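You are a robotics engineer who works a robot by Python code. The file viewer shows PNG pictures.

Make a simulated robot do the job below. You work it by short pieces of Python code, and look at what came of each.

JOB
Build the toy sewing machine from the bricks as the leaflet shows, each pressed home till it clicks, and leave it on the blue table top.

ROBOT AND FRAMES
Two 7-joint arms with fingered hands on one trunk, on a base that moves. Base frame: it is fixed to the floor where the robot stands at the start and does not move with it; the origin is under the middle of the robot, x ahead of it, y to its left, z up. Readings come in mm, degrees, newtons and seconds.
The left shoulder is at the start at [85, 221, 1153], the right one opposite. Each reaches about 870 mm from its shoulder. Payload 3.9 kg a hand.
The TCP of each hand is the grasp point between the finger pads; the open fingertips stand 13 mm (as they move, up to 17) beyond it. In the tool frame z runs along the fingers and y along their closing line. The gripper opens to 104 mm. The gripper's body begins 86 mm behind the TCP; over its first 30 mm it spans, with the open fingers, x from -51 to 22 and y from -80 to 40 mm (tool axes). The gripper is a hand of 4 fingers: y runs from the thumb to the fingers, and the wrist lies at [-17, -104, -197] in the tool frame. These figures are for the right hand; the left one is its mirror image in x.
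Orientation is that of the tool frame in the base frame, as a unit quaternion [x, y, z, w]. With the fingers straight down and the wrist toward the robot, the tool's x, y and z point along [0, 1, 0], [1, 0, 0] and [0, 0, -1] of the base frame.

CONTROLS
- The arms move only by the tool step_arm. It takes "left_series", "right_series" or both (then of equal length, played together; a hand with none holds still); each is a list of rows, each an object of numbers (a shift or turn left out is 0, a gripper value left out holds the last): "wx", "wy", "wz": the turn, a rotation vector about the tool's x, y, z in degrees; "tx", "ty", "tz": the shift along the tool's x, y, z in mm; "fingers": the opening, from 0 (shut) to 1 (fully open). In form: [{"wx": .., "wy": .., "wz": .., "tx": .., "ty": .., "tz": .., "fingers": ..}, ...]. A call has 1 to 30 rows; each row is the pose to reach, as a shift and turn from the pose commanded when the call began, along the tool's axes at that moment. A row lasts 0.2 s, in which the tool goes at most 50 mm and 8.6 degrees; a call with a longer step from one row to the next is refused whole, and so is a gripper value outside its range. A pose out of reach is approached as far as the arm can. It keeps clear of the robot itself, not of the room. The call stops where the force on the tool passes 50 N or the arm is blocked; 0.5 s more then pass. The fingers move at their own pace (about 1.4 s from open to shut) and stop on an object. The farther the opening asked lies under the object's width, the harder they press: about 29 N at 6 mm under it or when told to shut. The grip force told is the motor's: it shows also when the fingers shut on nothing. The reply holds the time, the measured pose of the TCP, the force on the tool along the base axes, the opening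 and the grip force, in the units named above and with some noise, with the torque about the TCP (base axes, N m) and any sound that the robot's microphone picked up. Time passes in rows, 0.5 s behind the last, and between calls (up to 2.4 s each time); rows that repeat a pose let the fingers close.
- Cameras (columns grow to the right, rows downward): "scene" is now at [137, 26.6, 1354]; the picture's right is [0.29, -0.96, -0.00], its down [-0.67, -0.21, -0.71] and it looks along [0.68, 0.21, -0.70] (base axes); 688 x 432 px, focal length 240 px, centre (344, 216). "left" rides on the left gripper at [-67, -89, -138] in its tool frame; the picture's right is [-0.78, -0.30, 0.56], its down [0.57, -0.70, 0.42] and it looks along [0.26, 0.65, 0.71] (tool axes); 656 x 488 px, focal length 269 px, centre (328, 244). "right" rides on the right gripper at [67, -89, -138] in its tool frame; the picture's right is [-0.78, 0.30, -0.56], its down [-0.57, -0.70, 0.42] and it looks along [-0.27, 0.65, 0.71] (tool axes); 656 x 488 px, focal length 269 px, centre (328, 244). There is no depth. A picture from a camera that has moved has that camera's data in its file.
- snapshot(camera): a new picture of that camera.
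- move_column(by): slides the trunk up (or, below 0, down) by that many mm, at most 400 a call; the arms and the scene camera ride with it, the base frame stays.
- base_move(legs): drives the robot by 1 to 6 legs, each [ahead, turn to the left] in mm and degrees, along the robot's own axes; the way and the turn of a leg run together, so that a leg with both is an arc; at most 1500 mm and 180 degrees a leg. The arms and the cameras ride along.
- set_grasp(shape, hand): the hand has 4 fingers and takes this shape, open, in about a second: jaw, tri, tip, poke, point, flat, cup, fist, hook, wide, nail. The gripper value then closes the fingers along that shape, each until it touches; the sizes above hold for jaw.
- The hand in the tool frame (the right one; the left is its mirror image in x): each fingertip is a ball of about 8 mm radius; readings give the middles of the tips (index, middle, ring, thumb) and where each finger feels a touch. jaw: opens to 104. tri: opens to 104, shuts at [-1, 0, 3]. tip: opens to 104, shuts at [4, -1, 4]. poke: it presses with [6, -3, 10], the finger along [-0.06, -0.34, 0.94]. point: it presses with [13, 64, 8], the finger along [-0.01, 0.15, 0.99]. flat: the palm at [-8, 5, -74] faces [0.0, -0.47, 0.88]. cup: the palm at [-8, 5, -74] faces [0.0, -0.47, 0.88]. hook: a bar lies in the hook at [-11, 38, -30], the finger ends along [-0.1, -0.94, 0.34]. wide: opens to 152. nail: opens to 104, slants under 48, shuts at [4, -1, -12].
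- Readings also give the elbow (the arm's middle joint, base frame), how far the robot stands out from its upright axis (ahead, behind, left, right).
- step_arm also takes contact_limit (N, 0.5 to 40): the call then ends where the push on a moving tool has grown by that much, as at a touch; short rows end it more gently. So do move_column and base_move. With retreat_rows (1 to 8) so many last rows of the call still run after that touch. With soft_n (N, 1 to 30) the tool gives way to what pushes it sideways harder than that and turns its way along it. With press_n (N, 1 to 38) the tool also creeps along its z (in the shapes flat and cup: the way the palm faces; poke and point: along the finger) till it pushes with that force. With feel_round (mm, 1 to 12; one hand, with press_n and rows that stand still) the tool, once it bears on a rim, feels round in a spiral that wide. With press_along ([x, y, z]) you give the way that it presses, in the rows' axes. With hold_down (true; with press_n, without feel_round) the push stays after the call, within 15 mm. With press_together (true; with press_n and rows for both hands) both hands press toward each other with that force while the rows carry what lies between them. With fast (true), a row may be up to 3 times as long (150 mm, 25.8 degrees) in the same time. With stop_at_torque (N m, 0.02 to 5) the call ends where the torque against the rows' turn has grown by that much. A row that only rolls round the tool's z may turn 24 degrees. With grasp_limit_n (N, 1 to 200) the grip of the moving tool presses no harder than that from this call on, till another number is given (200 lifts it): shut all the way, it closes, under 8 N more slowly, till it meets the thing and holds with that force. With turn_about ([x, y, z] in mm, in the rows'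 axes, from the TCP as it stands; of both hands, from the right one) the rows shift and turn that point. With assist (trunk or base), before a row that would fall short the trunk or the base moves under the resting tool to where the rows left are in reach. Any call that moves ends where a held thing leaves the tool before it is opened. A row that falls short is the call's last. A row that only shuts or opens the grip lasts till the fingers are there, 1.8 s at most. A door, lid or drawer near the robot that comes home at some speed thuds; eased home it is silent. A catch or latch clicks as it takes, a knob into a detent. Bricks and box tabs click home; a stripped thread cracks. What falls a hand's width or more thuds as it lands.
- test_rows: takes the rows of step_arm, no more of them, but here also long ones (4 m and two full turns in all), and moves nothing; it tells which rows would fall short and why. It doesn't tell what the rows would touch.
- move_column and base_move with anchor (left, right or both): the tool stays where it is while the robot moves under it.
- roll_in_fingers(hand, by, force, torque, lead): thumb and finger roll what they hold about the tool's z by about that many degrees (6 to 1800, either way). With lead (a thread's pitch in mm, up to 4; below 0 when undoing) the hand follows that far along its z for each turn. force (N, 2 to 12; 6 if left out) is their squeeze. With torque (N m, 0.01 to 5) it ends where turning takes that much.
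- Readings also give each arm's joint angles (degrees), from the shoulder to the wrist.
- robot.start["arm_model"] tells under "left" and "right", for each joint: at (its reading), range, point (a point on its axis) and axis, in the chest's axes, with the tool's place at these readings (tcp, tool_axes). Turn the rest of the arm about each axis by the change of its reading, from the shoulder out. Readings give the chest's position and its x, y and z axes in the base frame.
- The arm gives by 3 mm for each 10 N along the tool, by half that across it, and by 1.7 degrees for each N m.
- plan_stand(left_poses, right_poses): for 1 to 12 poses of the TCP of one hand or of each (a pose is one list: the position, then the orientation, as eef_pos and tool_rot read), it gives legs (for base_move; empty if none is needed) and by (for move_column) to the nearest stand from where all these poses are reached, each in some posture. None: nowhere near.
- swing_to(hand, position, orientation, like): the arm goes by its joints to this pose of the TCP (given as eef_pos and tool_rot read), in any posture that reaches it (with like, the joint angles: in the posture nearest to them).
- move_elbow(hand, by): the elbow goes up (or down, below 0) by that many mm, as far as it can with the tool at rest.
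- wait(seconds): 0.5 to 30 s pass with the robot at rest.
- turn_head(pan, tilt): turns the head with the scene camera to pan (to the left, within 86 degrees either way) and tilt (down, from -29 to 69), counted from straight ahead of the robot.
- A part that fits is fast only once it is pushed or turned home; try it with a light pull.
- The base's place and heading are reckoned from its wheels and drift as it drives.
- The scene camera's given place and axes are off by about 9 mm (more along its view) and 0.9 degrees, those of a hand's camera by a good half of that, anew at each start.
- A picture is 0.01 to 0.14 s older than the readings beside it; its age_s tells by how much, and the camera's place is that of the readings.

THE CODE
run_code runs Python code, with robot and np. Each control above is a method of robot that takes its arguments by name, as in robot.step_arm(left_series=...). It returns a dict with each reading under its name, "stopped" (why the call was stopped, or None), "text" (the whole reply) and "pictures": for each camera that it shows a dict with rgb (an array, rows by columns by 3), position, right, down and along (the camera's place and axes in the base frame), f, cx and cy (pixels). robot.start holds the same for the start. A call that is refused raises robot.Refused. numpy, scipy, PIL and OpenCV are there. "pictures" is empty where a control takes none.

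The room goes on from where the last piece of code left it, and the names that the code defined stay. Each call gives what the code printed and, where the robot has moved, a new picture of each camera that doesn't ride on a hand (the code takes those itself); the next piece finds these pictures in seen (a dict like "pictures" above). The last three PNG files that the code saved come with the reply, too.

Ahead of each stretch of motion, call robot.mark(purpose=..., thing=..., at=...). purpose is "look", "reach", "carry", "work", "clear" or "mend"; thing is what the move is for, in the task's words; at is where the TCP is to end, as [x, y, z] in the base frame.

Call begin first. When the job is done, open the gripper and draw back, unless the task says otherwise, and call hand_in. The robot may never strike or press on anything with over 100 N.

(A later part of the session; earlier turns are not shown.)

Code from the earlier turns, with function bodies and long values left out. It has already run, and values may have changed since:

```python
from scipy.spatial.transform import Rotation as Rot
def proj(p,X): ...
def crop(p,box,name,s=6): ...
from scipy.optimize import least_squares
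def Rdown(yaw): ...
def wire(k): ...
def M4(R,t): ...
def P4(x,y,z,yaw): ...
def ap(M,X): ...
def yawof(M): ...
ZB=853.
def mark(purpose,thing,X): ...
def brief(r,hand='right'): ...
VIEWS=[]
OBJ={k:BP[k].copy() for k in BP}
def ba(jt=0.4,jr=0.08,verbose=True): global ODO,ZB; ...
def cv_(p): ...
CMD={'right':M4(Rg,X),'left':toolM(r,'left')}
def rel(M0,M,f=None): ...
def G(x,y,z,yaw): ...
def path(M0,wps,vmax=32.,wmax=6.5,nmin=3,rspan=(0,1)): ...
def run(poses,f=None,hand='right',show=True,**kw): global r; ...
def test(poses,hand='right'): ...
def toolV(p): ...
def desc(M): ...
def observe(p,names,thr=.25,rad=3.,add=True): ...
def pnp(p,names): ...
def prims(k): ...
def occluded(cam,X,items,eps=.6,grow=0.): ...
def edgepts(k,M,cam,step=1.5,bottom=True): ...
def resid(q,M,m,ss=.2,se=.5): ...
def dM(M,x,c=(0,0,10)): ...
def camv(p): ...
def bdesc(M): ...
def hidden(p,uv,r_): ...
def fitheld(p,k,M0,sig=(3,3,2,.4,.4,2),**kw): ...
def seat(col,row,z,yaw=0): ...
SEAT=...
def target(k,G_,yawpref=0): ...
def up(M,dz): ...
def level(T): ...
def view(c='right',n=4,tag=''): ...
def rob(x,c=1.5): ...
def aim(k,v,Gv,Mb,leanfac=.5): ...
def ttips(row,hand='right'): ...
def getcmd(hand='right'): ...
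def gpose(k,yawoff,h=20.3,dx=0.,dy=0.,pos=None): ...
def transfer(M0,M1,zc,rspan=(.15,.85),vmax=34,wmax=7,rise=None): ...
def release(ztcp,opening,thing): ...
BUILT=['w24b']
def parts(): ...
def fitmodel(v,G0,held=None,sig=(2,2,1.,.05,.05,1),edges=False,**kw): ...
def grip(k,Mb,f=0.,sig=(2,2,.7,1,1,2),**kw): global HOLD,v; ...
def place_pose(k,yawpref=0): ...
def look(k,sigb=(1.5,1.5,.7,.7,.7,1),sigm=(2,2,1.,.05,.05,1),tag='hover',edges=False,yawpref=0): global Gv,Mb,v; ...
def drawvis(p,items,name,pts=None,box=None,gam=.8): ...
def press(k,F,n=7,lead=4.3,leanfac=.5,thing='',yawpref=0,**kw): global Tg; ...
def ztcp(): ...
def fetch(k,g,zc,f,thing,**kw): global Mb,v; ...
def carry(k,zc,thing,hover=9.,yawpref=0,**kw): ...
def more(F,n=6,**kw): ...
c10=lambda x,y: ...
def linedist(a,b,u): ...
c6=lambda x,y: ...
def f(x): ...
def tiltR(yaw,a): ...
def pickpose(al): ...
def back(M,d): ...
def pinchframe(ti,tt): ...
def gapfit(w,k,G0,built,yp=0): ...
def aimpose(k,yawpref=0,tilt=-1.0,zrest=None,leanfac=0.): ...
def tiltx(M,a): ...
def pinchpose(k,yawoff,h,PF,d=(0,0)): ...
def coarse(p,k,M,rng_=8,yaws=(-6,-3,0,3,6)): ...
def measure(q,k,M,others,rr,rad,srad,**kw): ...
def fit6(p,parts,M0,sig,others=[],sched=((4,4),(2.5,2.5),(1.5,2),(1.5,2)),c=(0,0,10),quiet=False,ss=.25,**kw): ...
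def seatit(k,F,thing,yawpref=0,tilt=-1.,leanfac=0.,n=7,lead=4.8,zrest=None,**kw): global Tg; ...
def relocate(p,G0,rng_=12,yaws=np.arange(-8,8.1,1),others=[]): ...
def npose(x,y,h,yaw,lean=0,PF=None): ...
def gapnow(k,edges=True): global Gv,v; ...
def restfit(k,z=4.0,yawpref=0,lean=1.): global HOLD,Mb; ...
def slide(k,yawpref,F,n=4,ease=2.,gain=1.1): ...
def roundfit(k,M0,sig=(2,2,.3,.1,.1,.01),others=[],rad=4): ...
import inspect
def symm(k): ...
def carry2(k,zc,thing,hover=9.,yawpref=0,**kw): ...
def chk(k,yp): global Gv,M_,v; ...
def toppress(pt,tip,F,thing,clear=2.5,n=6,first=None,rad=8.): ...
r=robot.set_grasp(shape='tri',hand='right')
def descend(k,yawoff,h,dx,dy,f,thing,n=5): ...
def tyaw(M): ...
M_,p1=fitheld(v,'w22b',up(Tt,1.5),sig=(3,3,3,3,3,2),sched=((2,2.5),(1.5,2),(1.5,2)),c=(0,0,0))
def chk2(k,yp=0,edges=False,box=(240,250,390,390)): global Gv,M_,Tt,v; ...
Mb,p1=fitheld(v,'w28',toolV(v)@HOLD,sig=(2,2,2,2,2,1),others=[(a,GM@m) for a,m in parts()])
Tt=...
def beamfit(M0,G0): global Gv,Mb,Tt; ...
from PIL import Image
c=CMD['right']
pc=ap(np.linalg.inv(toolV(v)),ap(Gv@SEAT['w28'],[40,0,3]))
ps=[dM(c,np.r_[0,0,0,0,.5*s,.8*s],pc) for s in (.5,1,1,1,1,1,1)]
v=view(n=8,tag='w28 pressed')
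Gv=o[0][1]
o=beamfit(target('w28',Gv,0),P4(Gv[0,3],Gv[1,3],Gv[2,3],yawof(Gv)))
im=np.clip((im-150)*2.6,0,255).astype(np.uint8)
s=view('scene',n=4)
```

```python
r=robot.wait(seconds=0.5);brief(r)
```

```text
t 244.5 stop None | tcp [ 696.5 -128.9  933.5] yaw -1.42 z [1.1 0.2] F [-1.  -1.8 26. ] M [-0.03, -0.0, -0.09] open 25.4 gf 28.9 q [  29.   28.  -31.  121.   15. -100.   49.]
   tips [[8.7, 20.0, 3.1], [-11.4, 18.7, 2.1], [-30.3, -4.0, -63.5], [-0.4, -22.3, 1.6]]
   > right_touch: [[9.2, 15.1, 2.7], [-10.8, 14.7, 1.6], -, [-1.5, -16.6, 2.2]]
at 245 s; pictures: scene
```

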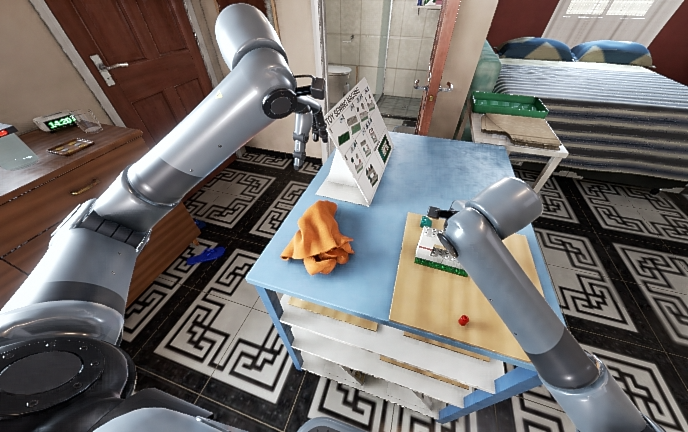

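```python
c=CMD['right'];pc=ap(np.linalg.inv(toolV(v)),ap(Gv@SEAT['w28'],[0,0,10]))
g=dM(c,np.r_[-.2,0.3,0,0,.5,-.2],pc)
run([g]*6,press_n=35,press_along=(c[:3,:3].T@[0,0,-1.]).round(4).tolist());CMD['right']=getcmd();print(desc(CMD['right']),'click' in r['text'])
v=view(n=8,tag='w28 pressed')
Gv,p2=fit6(v,parts(),P4(Gv[0,3],Gv[1,3],ZB,yawof(Gv)),(2,2,2,.1,.1,1),others=[('w28',Gv@SEAT['w28'])],c=(0,0,6),useedges=False,sched=((4,4),(2,2.2),(1.5,2)))
o=beamfit(target('w28',Gv,0),Gv)
drawvis(v,[('w28',o[0][0])]+[(a,o[0][1]@m) for a,m in parts()],'a.png',o[0][2],box=(200,215,400,380))
```

```text
t 246.2 stop None | tcp [ 697.  -128.   910.9] yaw -1.41 z [-0.1 -0.5] F [2.4 0.3 5.9] M [-0.38, -0.03, 0.07] open 18.1 gf 29.3 q [ 28.  28. -33. 120.  14. -98.  49.]
   tips [[8.0, 15.0, 2.1], [-10.9, 8.7, 0.0], [-30.3, -4.0, -63.5], [2.0, -11.9, 1.2]]
   > right_touch: [[10.3, 19.8, -10.6], [-11.5, 18.5, -8.5], [-28.7, 11.4, -31.5], [0.4, -13.5, -10.4]]
   > right joints allow a turn about the tool's z of: [30.0, -240.0]
[697.43, -128.74, 907.51] yaw -1.42 tilt [-0.49, 0.01] False
  fit ['green', 'w24b', 'w24a'] d [1.23, 0.98, -0.23, 0.0, -0.0, 0.1, 0.3] sd [0.75, 1.03, 1.7, 0.1, 0.1, 0.94] n 1 0 med 0.06
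  fit ['w28'] d [-0.58, -1.55, 0.5, 0.17, -0.08, -0.15, 0.3] sd [1.2, 0.98, 1.39, 0.98, 0.99, 1.98] n 1 0 med 0.08
False False [697.24, -127.43, 847.09] yaw 87.86 lean [-0.0, -0.0] | [-1.58, 0.52, 0.51] yaw -0.15 lean [-0.18, 0.07] col end [-0.5 -1.6  0.7] needle end [-0.7 -1.6  0.4]
False True [697.59, -126.23, 847.68] yaw 88.18 lean [-0.12, 0.11] | [-2.92, 0.69, -0.09] yaw -0.46 lean [-0.28, -0.05] col end [-0.4 -2.9  0.1] needle end [-1.2 -2.9 -0.3]
  fit ['w28'] d [-3.52, 1.51, 4.42, 1.57, 0.61, 1.39, 0.3] sd [0.43, 0.14, 0.41, 0.51, 0.52, 0.34] n 1 49 med 0.46
True False [697.24, -127.43, 847.09] yaw 87.86 lean [-0.0, -0.0] | [1.37, 3.57, 4.42] yaw 1.38 lean [-1.54, -0.69] col end [-4.7  1.5  5.7] needle end [-2.4  1.5  3.1]
True True [697.88, -126.48, 846.96] yaw 87.98 lean [-0.1, 0.02] | [0.39, 4.03, 4.55] yaw 1.26 lean [-1.55, -0.79] col end [-5.1  0.5  5.9] needle end [-3.   0.5  3.2]
at 246 s; pictures: scene, a.png
```

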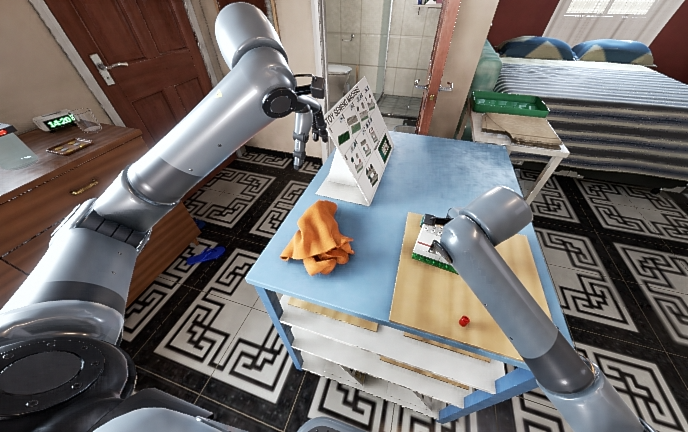

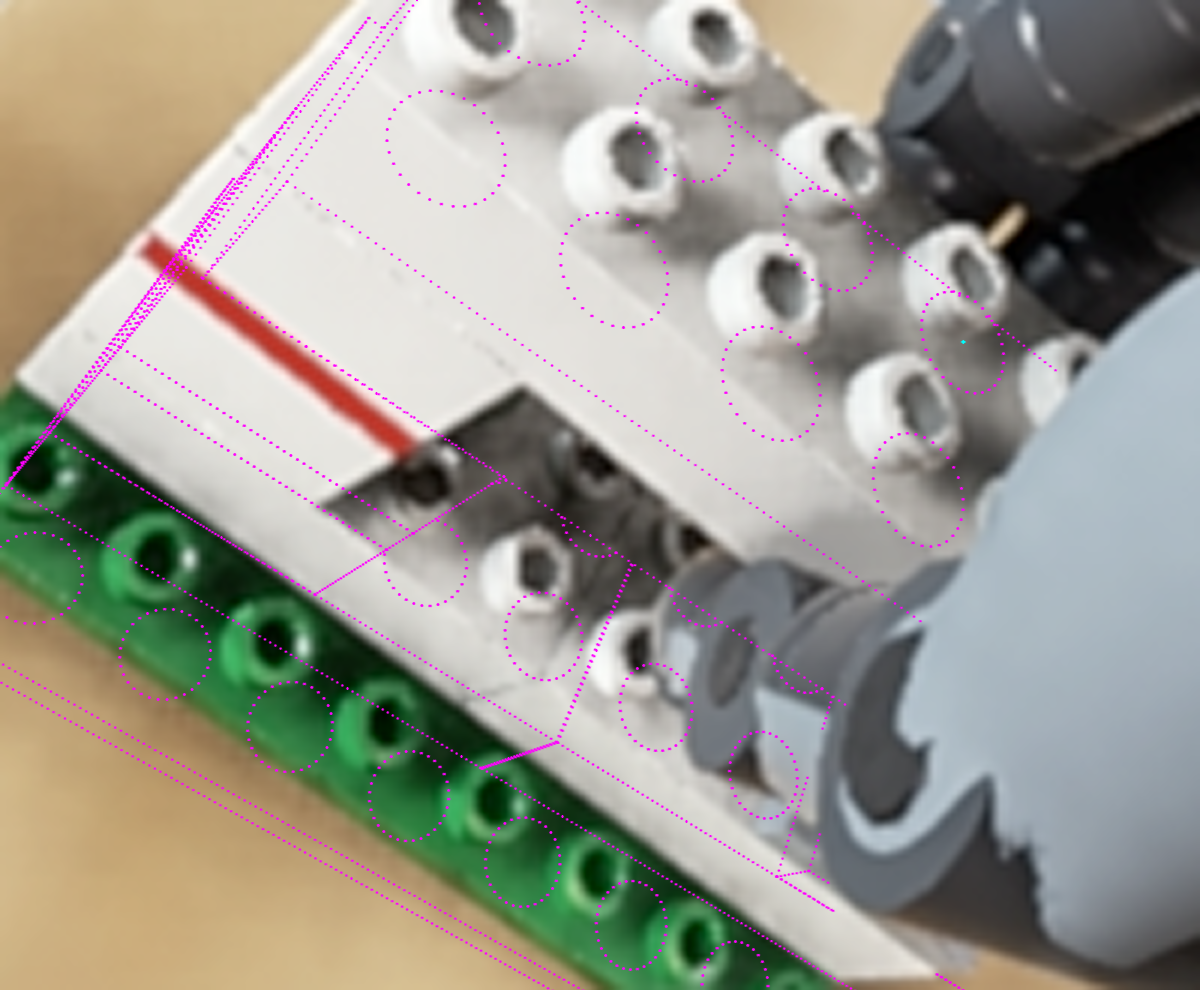

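```python
Image.fromarray(v['rgb']).resize((1312,976),Image.LANCZOS).save('a.png')
s=view('scene',n=4);crop(s,(390,185,510,295),'b.png',9)
print(r['text'][-900:])
```

```text
right_eef_pos: [703.8, 82.6, 910.9]
right_tool_rot: [0.604, 0.797, -0.003, 0.003]
right_wrist_force: [2.2, 1.0, 5.9]
right_mean force: [1.01, -0.4, 21.54]
right_moment: [-0.35, -0.14, 0.07]
right_opening: 18.1
right_gripper_force: 29.3
right_shape: tri
right_fingertips: [[8.0, 15.0, 2.1], [-10.9, 8.7, 0.0], [-30.3, -4.0, -63.5], [2.0, -11.9, 1.2]]
right_touch: [[10.3, 19.8, -10.6], [-11.5, 18.5, -8.5], [-28.7, 11.4, -31.5], [0.4, -13.5, -10.4]]
right_joint angles: [27.9, 28.0, -32.8, 119.5, 13.8, -98.1, 48.9]
right_elbow: [466.7, -222.6, 926.0]
right joints allow a turn about the tool's z of: [30.0, -240.0]
trunk travel left (down, up): [-599.0, 341.0]
robot x, y, heading: [141.1, 20.7, 17.2]
stands out: [640.0, 235.0, 519.0, 405.0]
chest position: [139.9, 22.3, 1145.6]
chest axes: [[0.9535, 0.3014, 0.0008], [-0.3014, 0.9535, -0.0005], [-0.0009, 0.0003, 1.0]]
head pan, tilt: [17.1, 44.6]
at 246 s; pictures: a.png, b.png
```

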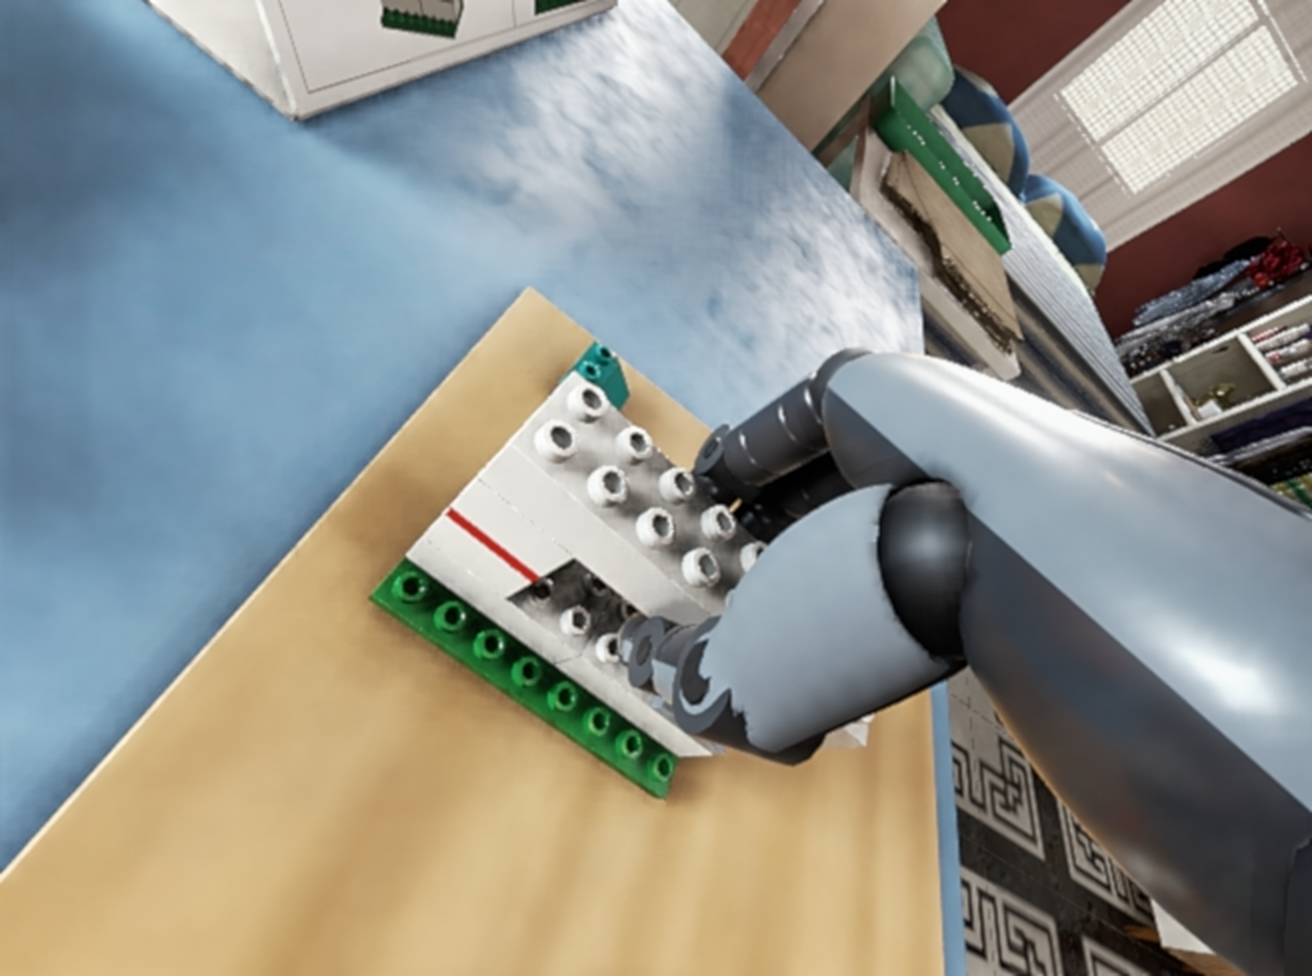

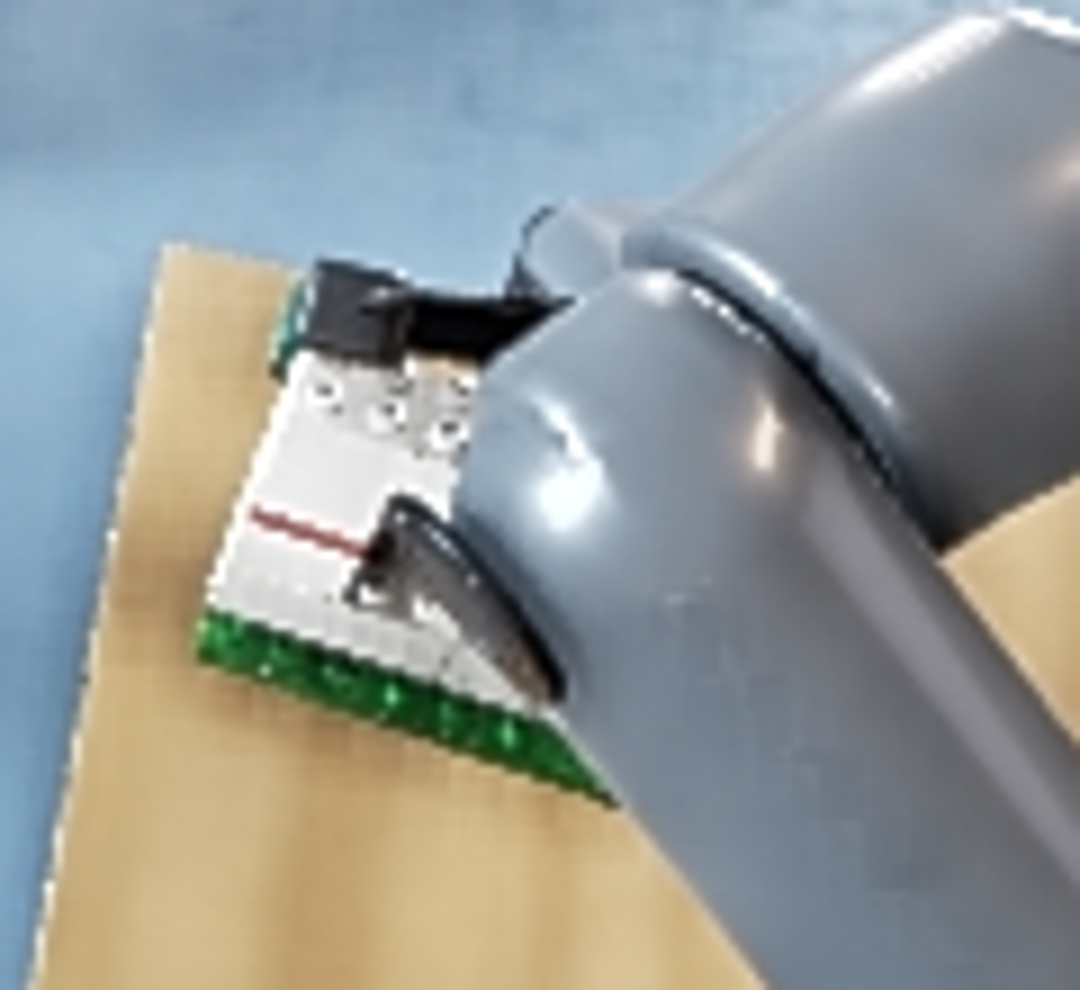

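```python
pts={'g7':((56,24,10.2),(408,582)),'g6':((40,24,10.2),(451,613)),'g5':((24,24,10.2),(491,641)),'g4':((8,24,10.2),(528,669)),'g3':((-8,24,10.2),(564,694)),'g2':((-24,24,10.2),(599,719)),'g1':((-40,24,10.2),(632,743)),'g0':((-56,24,10.2),(663,765)),
'b7n':((56,8,93.4),(561,439)),'b7f':((56,-8,93.4),(592,398)),'b6n':((40,8,93.4),(612,483)),'b6f':((40,-8,93.4),(638,441)),'b5n':((24,8,93.4),(659,525)),'b5f':((24,-8,93.4),(682,482)),'b4n':((8,8,93.4),(706,565)),'b4f':((8,-8,93.4),(723,520))}
X=np.array([p[0] for p in pts.values()],float);U=np.array([p[1] for p in pts.values()],float)/2
q=cv_(v);G0=P4(696,-128.5,ZB,87.6)
s_=least_squares(lambda x:(proj(q,ap(dM(G0,x,(0,0,0)),X))-U).ravel(),np.zeros(6));Gt=dM(G0,s_.x,(0,0,0));print(s_.x.round(1),np.abs(s_.fun).max())
allp=parts()+[('w28',SEAT['w28'])]
Gt,p2=fit6(v,allp,Gt,(2,2,2,2,2,2),c=(0,0,40),useedges=False,sched=((2.5,2.5),(2,2.2),(1.5,2)));print(bdesc(Gt))
print('corners',np.round(ap(Gt,np.array([[64,32,0],[64,-32,0],[-64,32,0],[-64,-32,0.]])),1))
Mw,p1=fitheld(v,'w28',Gt@SEAT['w28'],sig=(2,2,2,1,1,2),sched=((2,2),(1.5,1.5)),c=(0,0,0),useedges=False);print('beam in seat',bdesc(np.linalg.inv(Gt@SEAT['w28'])@Mw))
print('beam in tool',bdesc(np.linalg.inv(toolV(v))@Gt@SEAT['w28']))
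drawvis(v,[(a,Gt@m) for a,m in allp],'a.png',p2,box=(175,170,445,410))
```

```text
[ 6.2  7.7  2.6  3.1 -0.5 -3.3] 1.1477798467608409
  fit ['green', 'w24b', 'w24a'] d [-0.15, -0.54, -0.78, -0.32, 0.86, -0.19, 0.3] sd [0.16, 0.1, 0.32, 0.07, 0.17, 0.11] n 13 0 med 0.25
[701.5, -121.53, 849.17] yaw 84.11 lean [0.27, -2.8]
corners [[ 676.2  -54.7  852.6]
 [ 739.9  -61.2  851.9]
 [ 663.1 -181.9  846.4]
 [ 726.8 -188.4  845.8]]
  fit ['w28'] d [0.12, -0.09, -0.27, -0.16, -0.28, -0.38, 0.3] sd [0.34, 0.2, 0.26, 0.35, 0.44, 0.29] n 8 0 med 0.22
beam in seat [-0.09, -0.13, -0.26] yaw -0.37 lean [0.12, 0.31]
beam in tool [3.65, 3.98, -9.85] yaw 4.25 lean [-3.43, 0.25]
at 246 s; pictures: a.png
```

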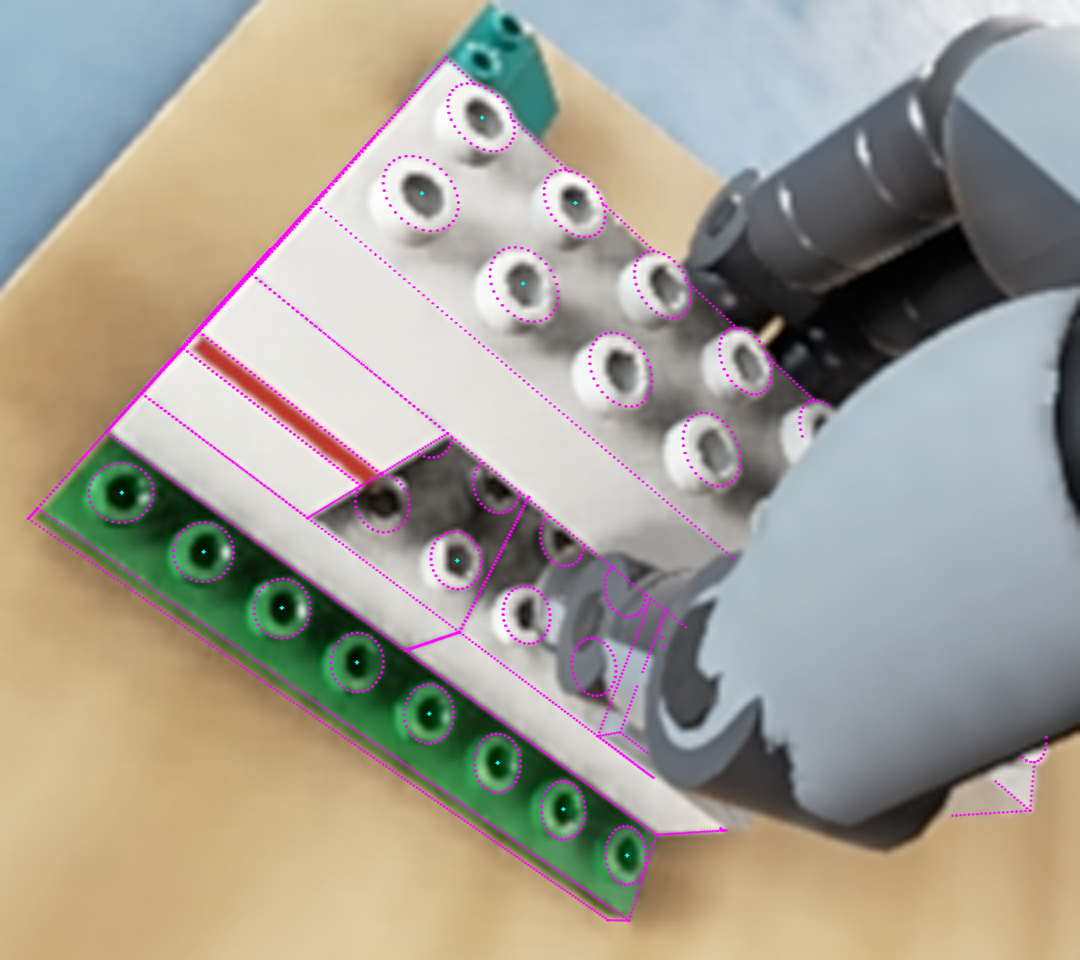

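```python
c=CMD['right'];mark('mend','toy sewing machine',c[:3,3]+[2,0,6])
ps=[dM(c,np.r_[dx,0,dz,0,0,0]) for dx,dz in [(0,1),(.3,1.5),(.6,2),(1,2.5),(1.5,3),(2,4),(2.5,5.5),(2.5,7)]]
run(ps,[.14,.18,.22,.26,.30,.36,.44,.5])
v=view(n=6,tag='after slip')
def locate(G0,extra=[],sig=(3,3,1.5,.1,.1,2)):
    global Gv
    Gv,_=relocate(v,G0,rng_=7,yaws=np.arange(-5,5.1,1),others=[(k,G0@SEAT[k]) for k in extra])
    Gv,p2=fit6(v,parts()+[(k,SEAT[k]) for k in extra],Gv,sig,c=(0,0,6),useedges=False,sched=((2.5,2.5),(2,2.2),(1.5,2)));print('model',bdesc(Gv));return p2
p2=locate(P4(701,-123,ZB,84.5),['w28'],sig=(3,3,1.5,1,1,2))
drawvis(v,[(a,Gv@m) for a,m in allp],'a.png',p2,box=(175,170,445,410))
```

```text
t 248.9 stop None | tcp [ 699.3 -128.5  914.6] yaw -1.67 z [-0.4 -0.2] F [0.5 0.  1.2] M [-0.04, 0.01, -0.01] open 51.0 gf 0.0 q [ 28.  28. -32. 119.  14. -99.  49.]
   tips [[10.4, 34.2, 4.4], [-10.8, 33.5, 4.6], [-29.6, -6.4, -49.8], [0.1, -35.0, 2.4]]
   > right_touch: [-, -, [-28.5, 7.5, -27.8], -]
   > right joints allow a turn about the tool's z of: [30.0, -230.0]
coarse [ 6.7 -3.5 -0.5 -2. ] 10
  fit ['green', 'w24b', 'w24a'] d [0.37, -0.43, -0.48, 0.0, 0.0, 0.06, 0.3] sd [0.17, 0.14, 0.41, 0.05, 0.05, 0.16] n 8 0 med 0.2
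  fit ['green', 'w24b', 'w24a'] d [0.0, -0.06, -0.38, 0.09, 0.41, -0.02, 0.3] sd [0.11, 0.11, 0.27, 0.07, 0.12, 0.14] n 14 0 med 0.19
model [701.49, -127.01, 846.46] yaw 82.54 lean [0.42, -0.09]
at 249 s; pictures: scene, a.png
```

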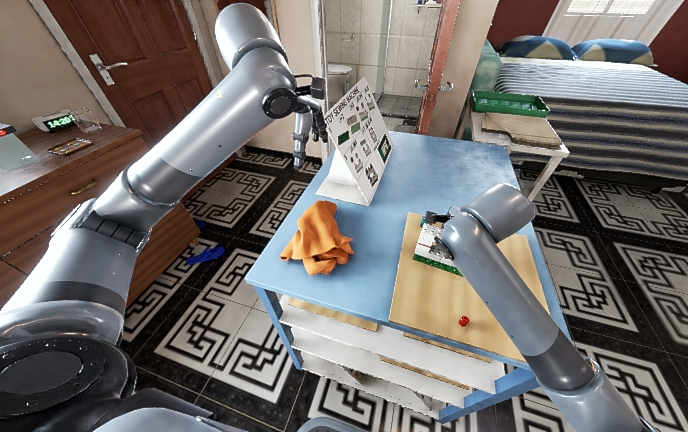

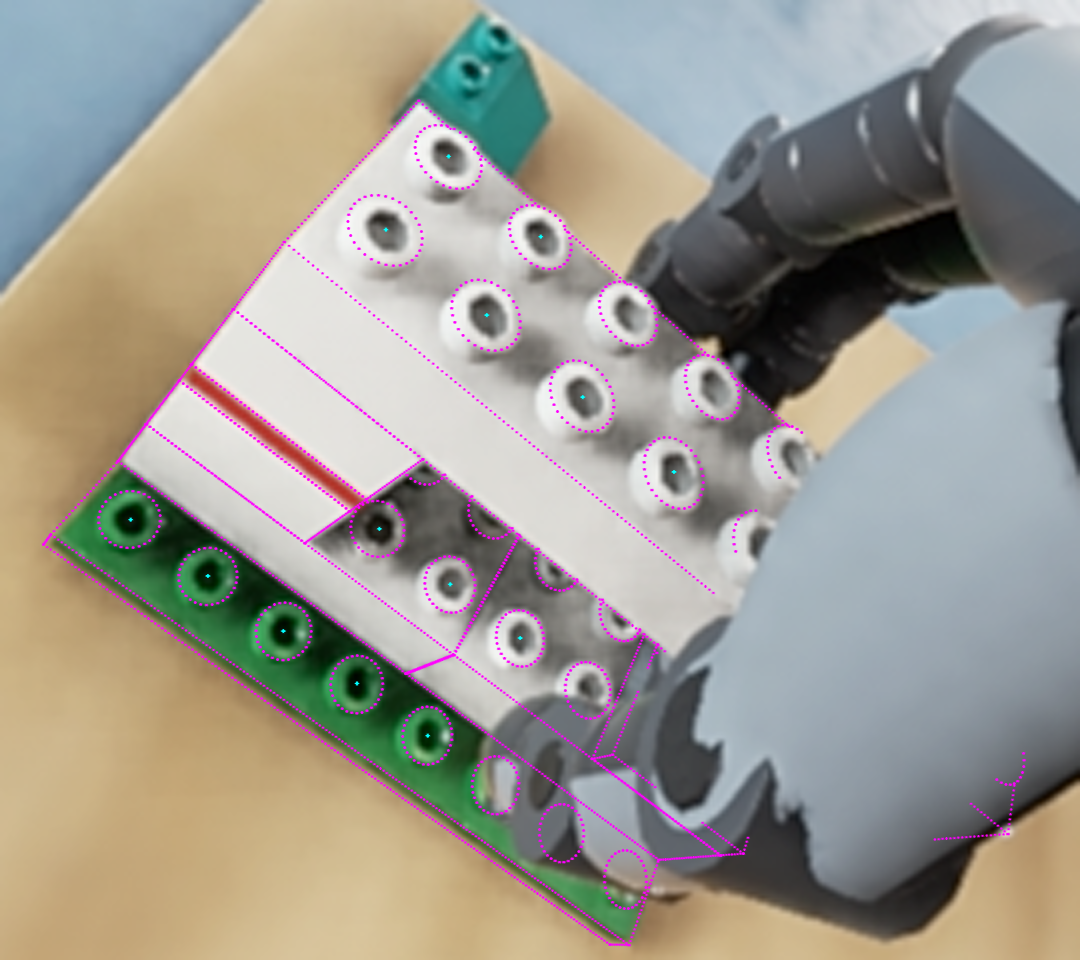

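```python
GM=P4(Gv[0,3],Gv[1,3],ZB,yawof(Gv))
def pressat(pt,tip,F,thing,roll=0.,clear=2.5,n=7,rad=8.5,zc=None,tilt=0.,vmax=22):
    """fingertip (tool coords) over pt (frame of the last view), the hand rolled by roll about x; then press straight down"""
    T=toolV(v);c=v['cmd'];R=Rot.from_euler('xy',[roll,tilt],degrees=True).as_matrix()@Rdown(tyaw(c))
    p=np.r_[pt[:2],pt[2]+rad+clear]-R@np.array(tip,float)+(c[:3,3]-T[:3,3])*[1,1,.5];g=M4(R,p);mark('work',thing,p-[0,0,clear+1])
    p0=CMD['right'][:3,3];zc=zc or p[2]+4
    ps=path(CMD['right'],[np.r_[p0[:2],zc-4],np.r_[p0[:2]*.65+p[:2]*.35,zc],np.r_[p0[:2]*.15+p[:2]*.85,zc],g],vmax=vmax,nmin=3,rspan=(.35,1))
    print([a[:3,3].round(1).tolist() for a in ps]);run(ps,show=False)
    return more(F,n,press_along=(R.T@[0,0,-1.]).round(4).tolist())
Gv=P4(Gv[0,3],Gv[1,3],846.7,yawof(Gv))
ok=pressat(ap(Gv,[-40,-7,93.4]),[-10.8,33.5,4.6],30,'white 2x8 beam',roll=5.,n=8,tilt=1.);print(ok)
v=view(n=6,tag='beam needle end');p2=locate(GM,['w28'],sig=(3,3,1.5,1,1,2))
drawvis(v,[(a,Gv@m) for a,m in allp],'a.png',p2,box=(150,170,420,410))
```

```text
[[699.9, -128.7, 929.9], [699.9, -128.7, 950.5], [693.0, -135.1, 961.3], [677.7, -149.2, 961.7], [670.8, -155.6, 957.7]]
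t 252.5 stop None | tcp [ 672.  -156.   952.9] yaw -1.57 z [2.2 4.6] F [ 0.6 -1.  30.9] M [-0.48, -0.92, -0.07] open 51.0 gf 0.1 q [  23.   29.  -24.  130.   18. -100.   46.]
   tips [[10.7, 33.4, 5.0], [-11.2, 31.4, 3.3], [-30.9, -7.2, -54.4], [0.1, -35.0, 2.4]]
   > right_touch: [-, [-14.2, 30.1, 11.2], -, -]
   > right joints allow a turn about the tool's z of: [30.0, -240.0]
   > heard: click
cmd [670.38, -156.18, 934.58] yaw -1.40 tilt [-1.01, 4.98]
True
coarse [8.2 0.  0.  0. ] 11
  fit ['green', 'w24b', 'w24a'] d [-0.14, -0.22, -0.35, -0.0, 0.0, -0.1, 0.3] sd [0.19, 0.09, 0.41, 0.05, 0.05, 0.14] n 11 0 med 0.21
  fit ['green', 'w24b', 'w24a'] d [0.18, -0.06, -0.3, -0.06, -0.17, -0.09, 0.3] sd [0.12, 0.1, 0.21, 0.08, 0.09, 0.11] n 24 0 med 0.33
model [701.54, -127.31, 846.67] yaw 82.36 lean [-0.17, 0.06]
at 252 s; pictures: scene, a.png
```

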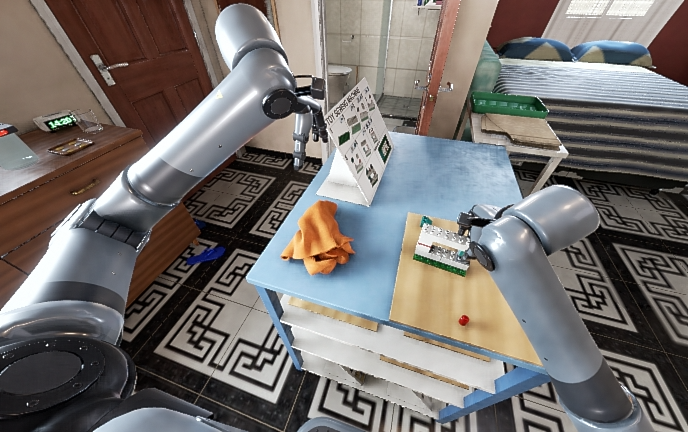

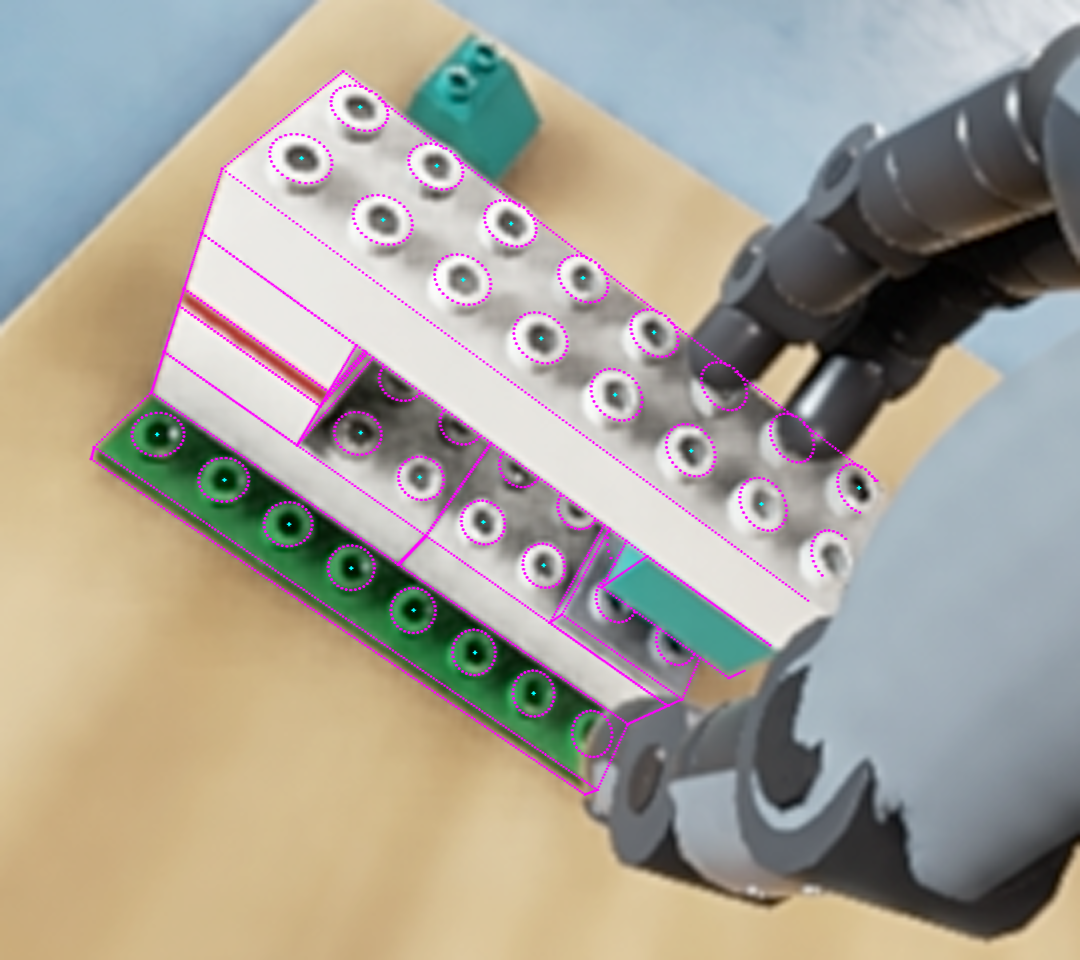

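```python
GM=P4(Gv[0,3],Gv[1,3],ZB,yawof(Gv));Gv=P4(Gv[0,3],Gv[1,3],Gv[2,3],yawof(Gv))
v['cmd']=toolV(v).copy();v['cmd'][:3,:3]=Rdown(-1.4)   # the hand is loaded now: take the measured pose as the reference
ok=pressat(ap(Gv,[48,0,93.4]),[-11,33,4.2],30,'white 2x8 beam',roll=5.,n=8,tilt=1.,clear=1.5,zc=964,vmax=28);print(ok)
v=view(n=6,tag='beam column end');p2=locate(GM,['w28'],sig=(3,3,1.5,1,1,2))
drawvis(v,[(a,Gv@m) for a,m in allp],'a.png',p2,box=(220,200,460,440))
```

```text
[[670.4, -156.2, 946.6], [670.4, -156.2, 960.0], [671.4, -137.3, 963.6], [672.8, -112.4, 964.0], [674.0, -91.0, 964.0], [674.9, -75.8, 961.9], [675.3, -68.3, 955.9]]
t 256.2 stop None | tcp [675.9 -68.3 948.8] yaw -1.32 z [2. 5.] F [ 0.1 -0.1 31.3] M [-0.43, -1.0, 0.04] open 51.6 gf 0.1 q [  31.   22.  -36.  122.   11. -102.   55.]
   tips [[10.7, 33.4, 5.0], [-10.7, 32.6, 2.2], [-30.9, -7.2, -54.4], [0.1, -35.0, 2.4]]
   > right_touch: [-, [-15.1, 31.5, 10.2], -, -]
   > right joints allow a turn about the tool's z of: [20.0, -240.0]
cmd [675.1, -68.27, 930.22] yaw -1.37 tilt [-0.98, 4.97]
False
coarse [ 2.  2. -2.  2.] 5
  fit ['green', 'w24b', 'w24a'] d [-0.44, -0.07, 0.33, -0.0, 0.0, -0.42, 0.3] sd [0.25, 0.28, 0.67, 0.05, 0.05, 0.18] n 3 0 med 0.21
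  fit ['green', 'w24b', 'w24a'] d [-0.54, 0.46, 2.2, -0.34, -0.44, 0.19, 0.3] sd [0.26, 0.34, 0.76, 0.13, 0.25, 0.18] n 5 0 med 0.26
model [702.86, -125.23, 849.84] yaw 84.13 lean [-0.44, 0.34]
at 256 s; pictures: scene, a.png
```

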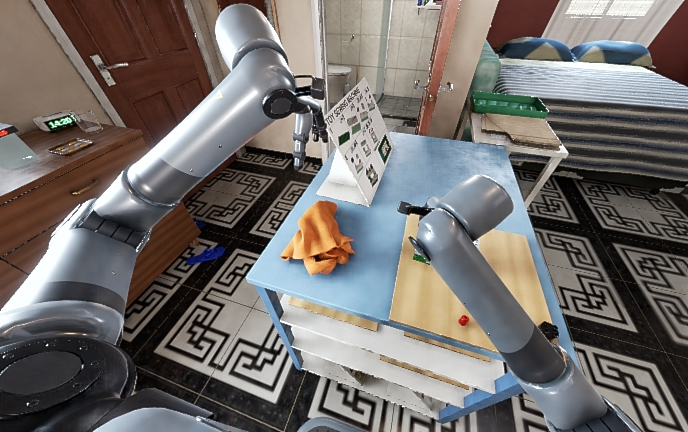

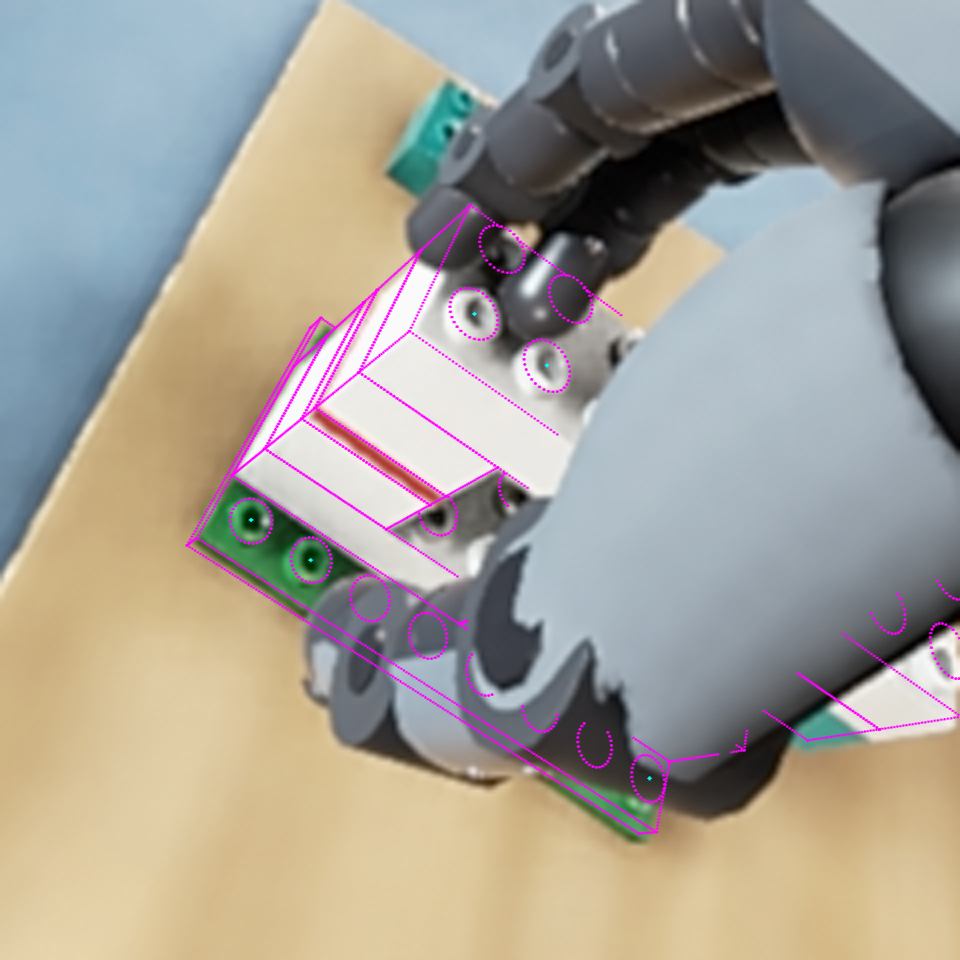

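```python
BUILT.append('w28');print(bdesc(GM))
OBJ['slope']=np.array([813.9,-84.7,ZB,86.2])
g=gpose('slope',-90,h=16.,dx=4.3,dy=-.5);print(desc(g))
fetch('slope',g,964,.44,'teal slope',rise=29,vmax=30)
```

```text
[701.54, -127.31, 847.32] yaw 82.36 lean [0.0, 0.0]
[813.69, -80.38, 863.32] yaw -3.80 tilt [0.0, 0.0]
13 every row is in reach
t 259.2 stop None | tcp [812.4 -81.9 862.9] yaw -3.7 z [-0.2 -0.1] F [-0.3 -0.1  1. ] M [-0.01, 0.01, 0.0] open 44.5 gf 0.0 q [ 43.  19. -38.  86.  13. -83.  51.]
   tips [[9.6, 30.9, 3.7], [-11.1, 30.6, 3.8], [-30.9, -7.2, -54.4], [0.0, -31.6, 2.9]]
   > right joints allow a turn about the tool's z of: [80.0, -110.0]
[814.85, -82.27, 861.63] yaw -3.85 tilt [-0.23, -0.2]
  fit ['slope'] d [2.46, -0.95, -0.17, -0.08, -0.02, -0.8, 0.25] sd [0.25, 0.21, 0.42, 0.1, 0.1, 0.29] n 2 128 med 0.25
[816.37, -85.66, 847.15] yaw 85.40 lean [-0.02, 0.08]
in tool [-3.23, 1.8, 14.48] yaw 0.76 lean [-0.14, -0.23]
at 259 s; pictures: scene, a.png
```

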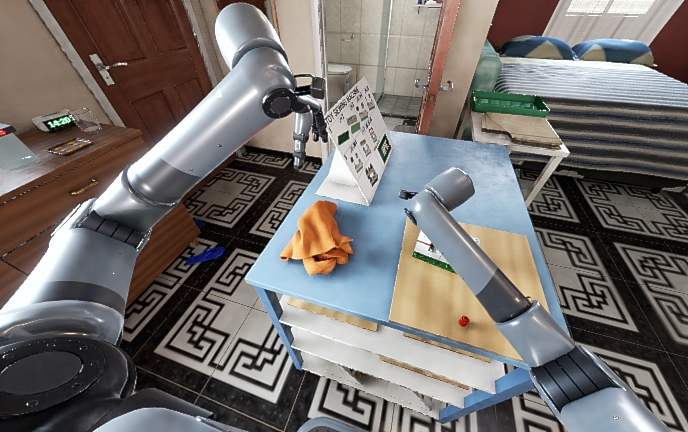

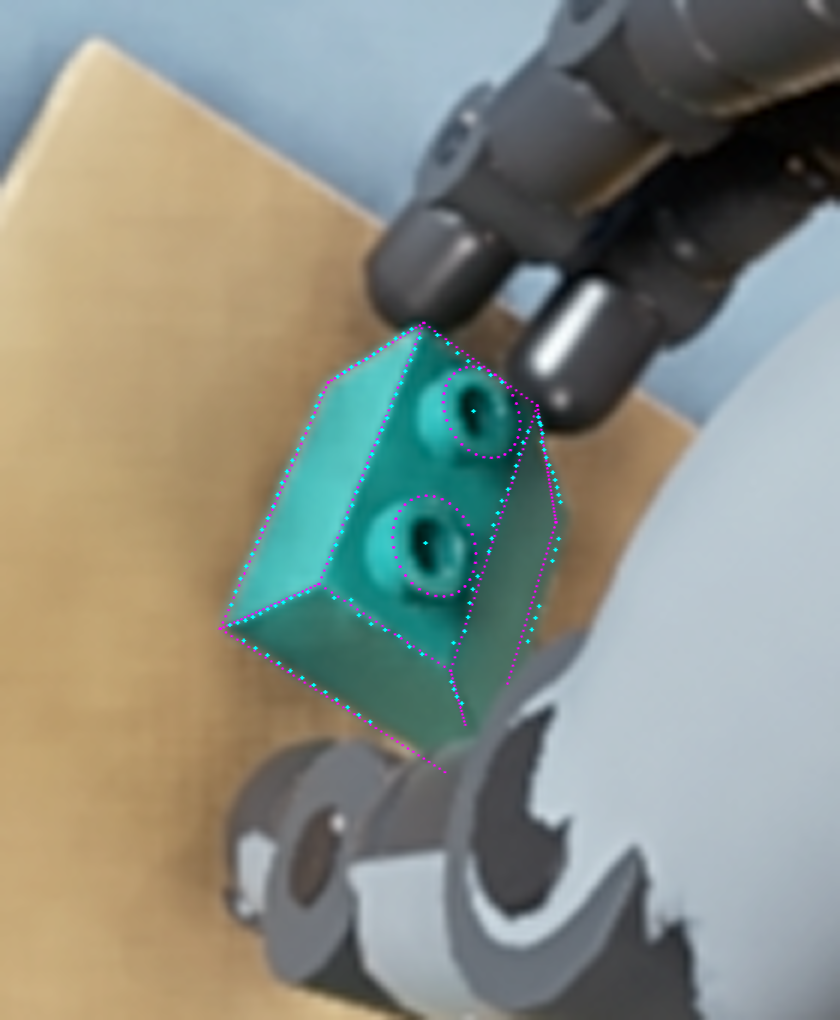

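```python
g=CMD['right']@M4(np.eye(3),[.8,1.2,.8]);run([g,g],[.44,0.])
v=view(tag='grip slope');M,p1=fitheld(v,'slope',Mb,sig=(2,2,1,1,1,2));HOLD=np.linalg.inv(toolV(v))@M;print('in tool',bdesc(HOLD),'world',bdesc(M))
drawvis(v,[('slope',M)],'b.png',p1,box=(260,215,400,385))
print(desc(place_pose('slope',0)))
```

```text
t 260.9 stop None | tcp [815.7 -81.5 862.1] yaw -3.7 z [-0.2 -0.1] F [ 0.  -0.3 -0.2] M [-0.01, 0.03, 0.0] open 22.1 gf 29.3 q [ 43.  19. -38.  86.  13. -82.  51.]
   tips [[8.3, 19.4, 4.0], [-11.6, 18.8, 3.7], [-29.8, -6.9, -59.8], [-0.3, -22.4, 3.5]]
   > right_touch: [[8.6, 15.2, 4.3], [-11.3, 15.4, 4.1], -, [-1.1, -17.3, 3.1]]
   > right joints allow a turn about the tool's z of: [80.0, -110.0]
  fit ['slope'] d [-1.51, 0.74, 1.64, -1.63, 0.38, 1.63, 0.34] sd [0.45, 0.33, 0.62, 0.39, 0.53, 0.43] n 2 102 med 0.38
in tool [-5.87, 0.08, 14.97] yaw -0.80 lean [1.52, 0.16] world [814.8, -85.21, 848.8] yaw 87.03 lean [0.34, 1.71]
[695.85, -169.45, 952.04] yaw -8.44 tilt [0.0, 0.0]
at 261 s; pictures: scene, b.png
```

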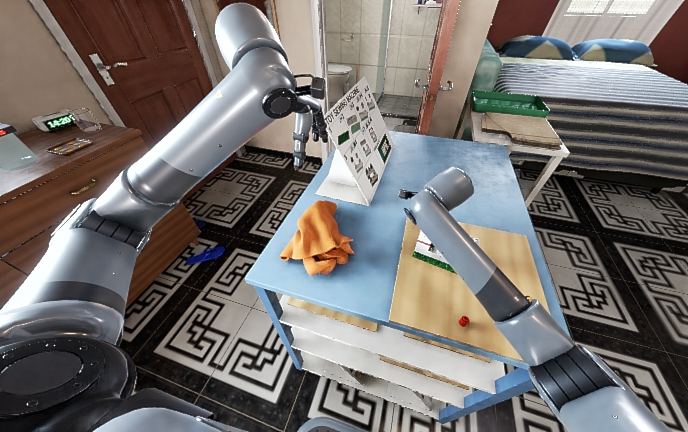

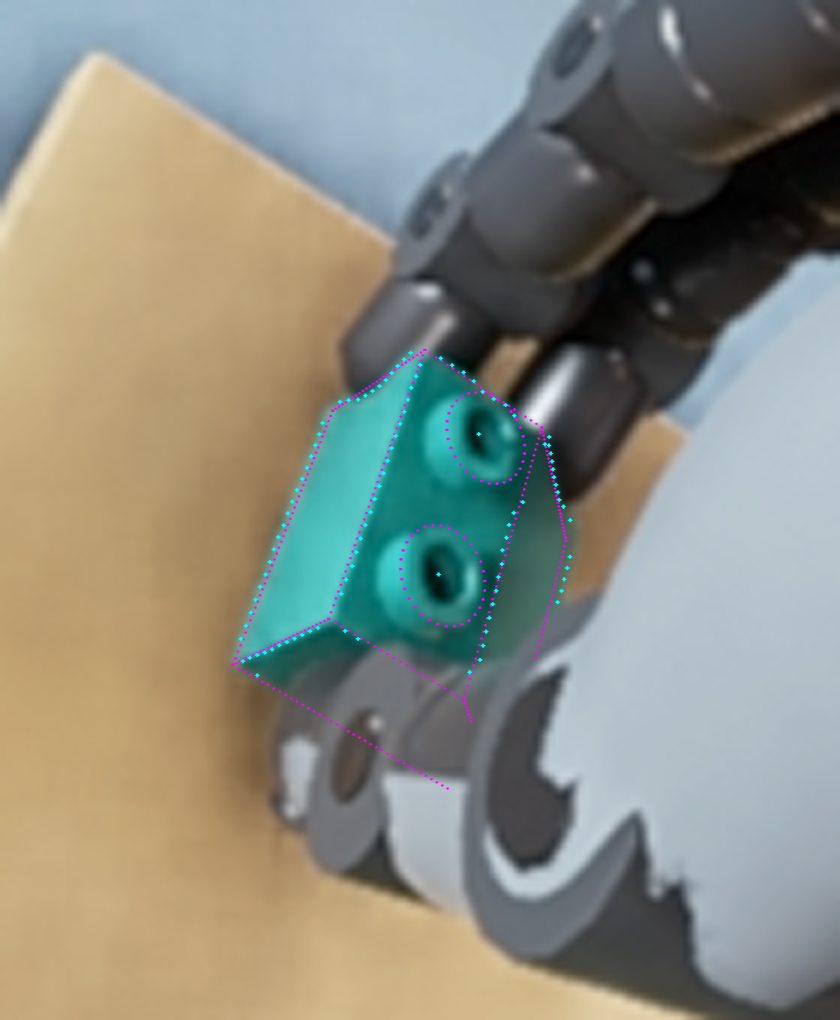

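```python
src=inspect.getsource(wire).replace("(-a,3.4)","(-a,LIP)");LIP=3.4;exec(src)
vs=[p for p in VIEWS if p['tag']=='at slope'][-1]
for LIP in (3.4,4.5,5.5,6.4,7.5):
    print(LIP,end=' ');M1,p1=fitheld(vs,'slope',Mb,sig=(2,2,3,.1,.1,2));print('   ',bdesc(np.linalg.inv(toolV(vs))@M1))
LIP=5.5
for LIP in (4.5,5.5,6.4):
    M2,p1=fitheld(v,'slope',M,sig=(2,2,3,2,2,2));print(LIP,'   ',bdesc(np.linalg.inv(toolV(v))@M2),bdesc(M2))
LIP=5.5;M2,p1=fitheld(v,'slope',M,sig=(2,2,3,2,2,2));drawvis(v,[('slope',M2)],'b.png',p1,box=(285,255,375,355))
```

```text
3.4   fit ['slope'] d [0.19, -0.16, -0.34, -0.07, -0.02, -0.05, 0.28] sd [0.3, 0.26, 0.51, 0.1, 0.1, 0.31] n 2 126 med 0.22
    [-3.39, 2.0, 14.83] yaw 0.81 lean [-0.08, -0.26]
4.5   fit ['slope'] d [0.12, -0.12, -0.24, -0.08, -0.01, -0.07, 0.29] sd [0.29, 0.25, 0.49, 0.1, 0.1, 0.31] n 2 131 med 0.24
    [-3.35, 1.92, 14.72] yaw 0.83 lean [-0.06, -0.25]
5.5   fit ['slope'] d [0.44, -0.39, -0.93, -0.06, -0.0, -0.0, 0.33] sd [0.29, 0.25, 0.48, 0.1, 0.1, 0.31] n 2 131 med 0.22
    [-3.59, 2.27, 15.41] yaw 0.76 lean [-0.08, -0.24]
6.4   fit ['slope'] d [0.87, -0.75, -1.82, -0.02, 0.01, 0.06, 0.38] sd [0.28, 0.25, 0.47, 0.1, 0.1, 0.31] n 2 131 med 0.15
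    [-3.91, 2.72, 16.31] yaw 0.69 lean [-0.12, -0.23]
7.5   fit ['slope'] d [1.4, -1.18, -2.93, 0.02, 0.01, 0.17, 0.47] sd [0.29, 0.25, 0.49, 0.1, 0.1, 0.31] n 2 128 med 0.2
    [-4.3, 3.28, 17.42] yaw 0.58 lean [-0.16, -0.22]
  fit ['slope'] d [-0.86, 0.63, 1.19, 0.04, 0.84, -0.24, 0.29] sd [0.56, 0.4, 0.77, 0.4, 0.62, 0.45] n 2 102 med 0.37
4.5     [-5.3, -0.97, 13.78] yaw -0.58 lean [1.53, 1.01] [813.79, -84.57, 849.99] yaw 86.81 lean [1.18, 1.67]
  fit ['slope'] d [-0.76, 0.54, 0.86, 0.45, 1.11, -0.23, 0.27] sd [0.53, 0.39, 0.74, 0.4, 0.58, 0.42] n 2 101 med 0.29
5.5     [-5.32, -0.92, 14.11] yaw -0.60 lean [1.14, 1.3] [813.84, -84.59, 849.65] yaw 86.83 lean [1.45, 1.25]
  fit ['slope'] d [-0.39, 0.26, 0.11, 0.93, 1.31, -0.04, 0.24] sd [0.53, 0.39, 0.75, 0.41, 0.58, 0.42] n 2 99 med 0.19
6.4     [-5.49, -0.57, 14.86] yaw -0.79 lean [0.67, 1.53] [814.18, -84.79, 848.91] yaw 87.02 lean [1.65, 0.78]
  fit ['slope'] d [-0.76, 0.54, 0.86, 0.45, 1.11, -0.23, 0.27] sd [0.53, 0.39, 0.74, 0.4, 0.58, 0.42] n 2 101 med 0.29
at 261 s; pictures: b.png
```

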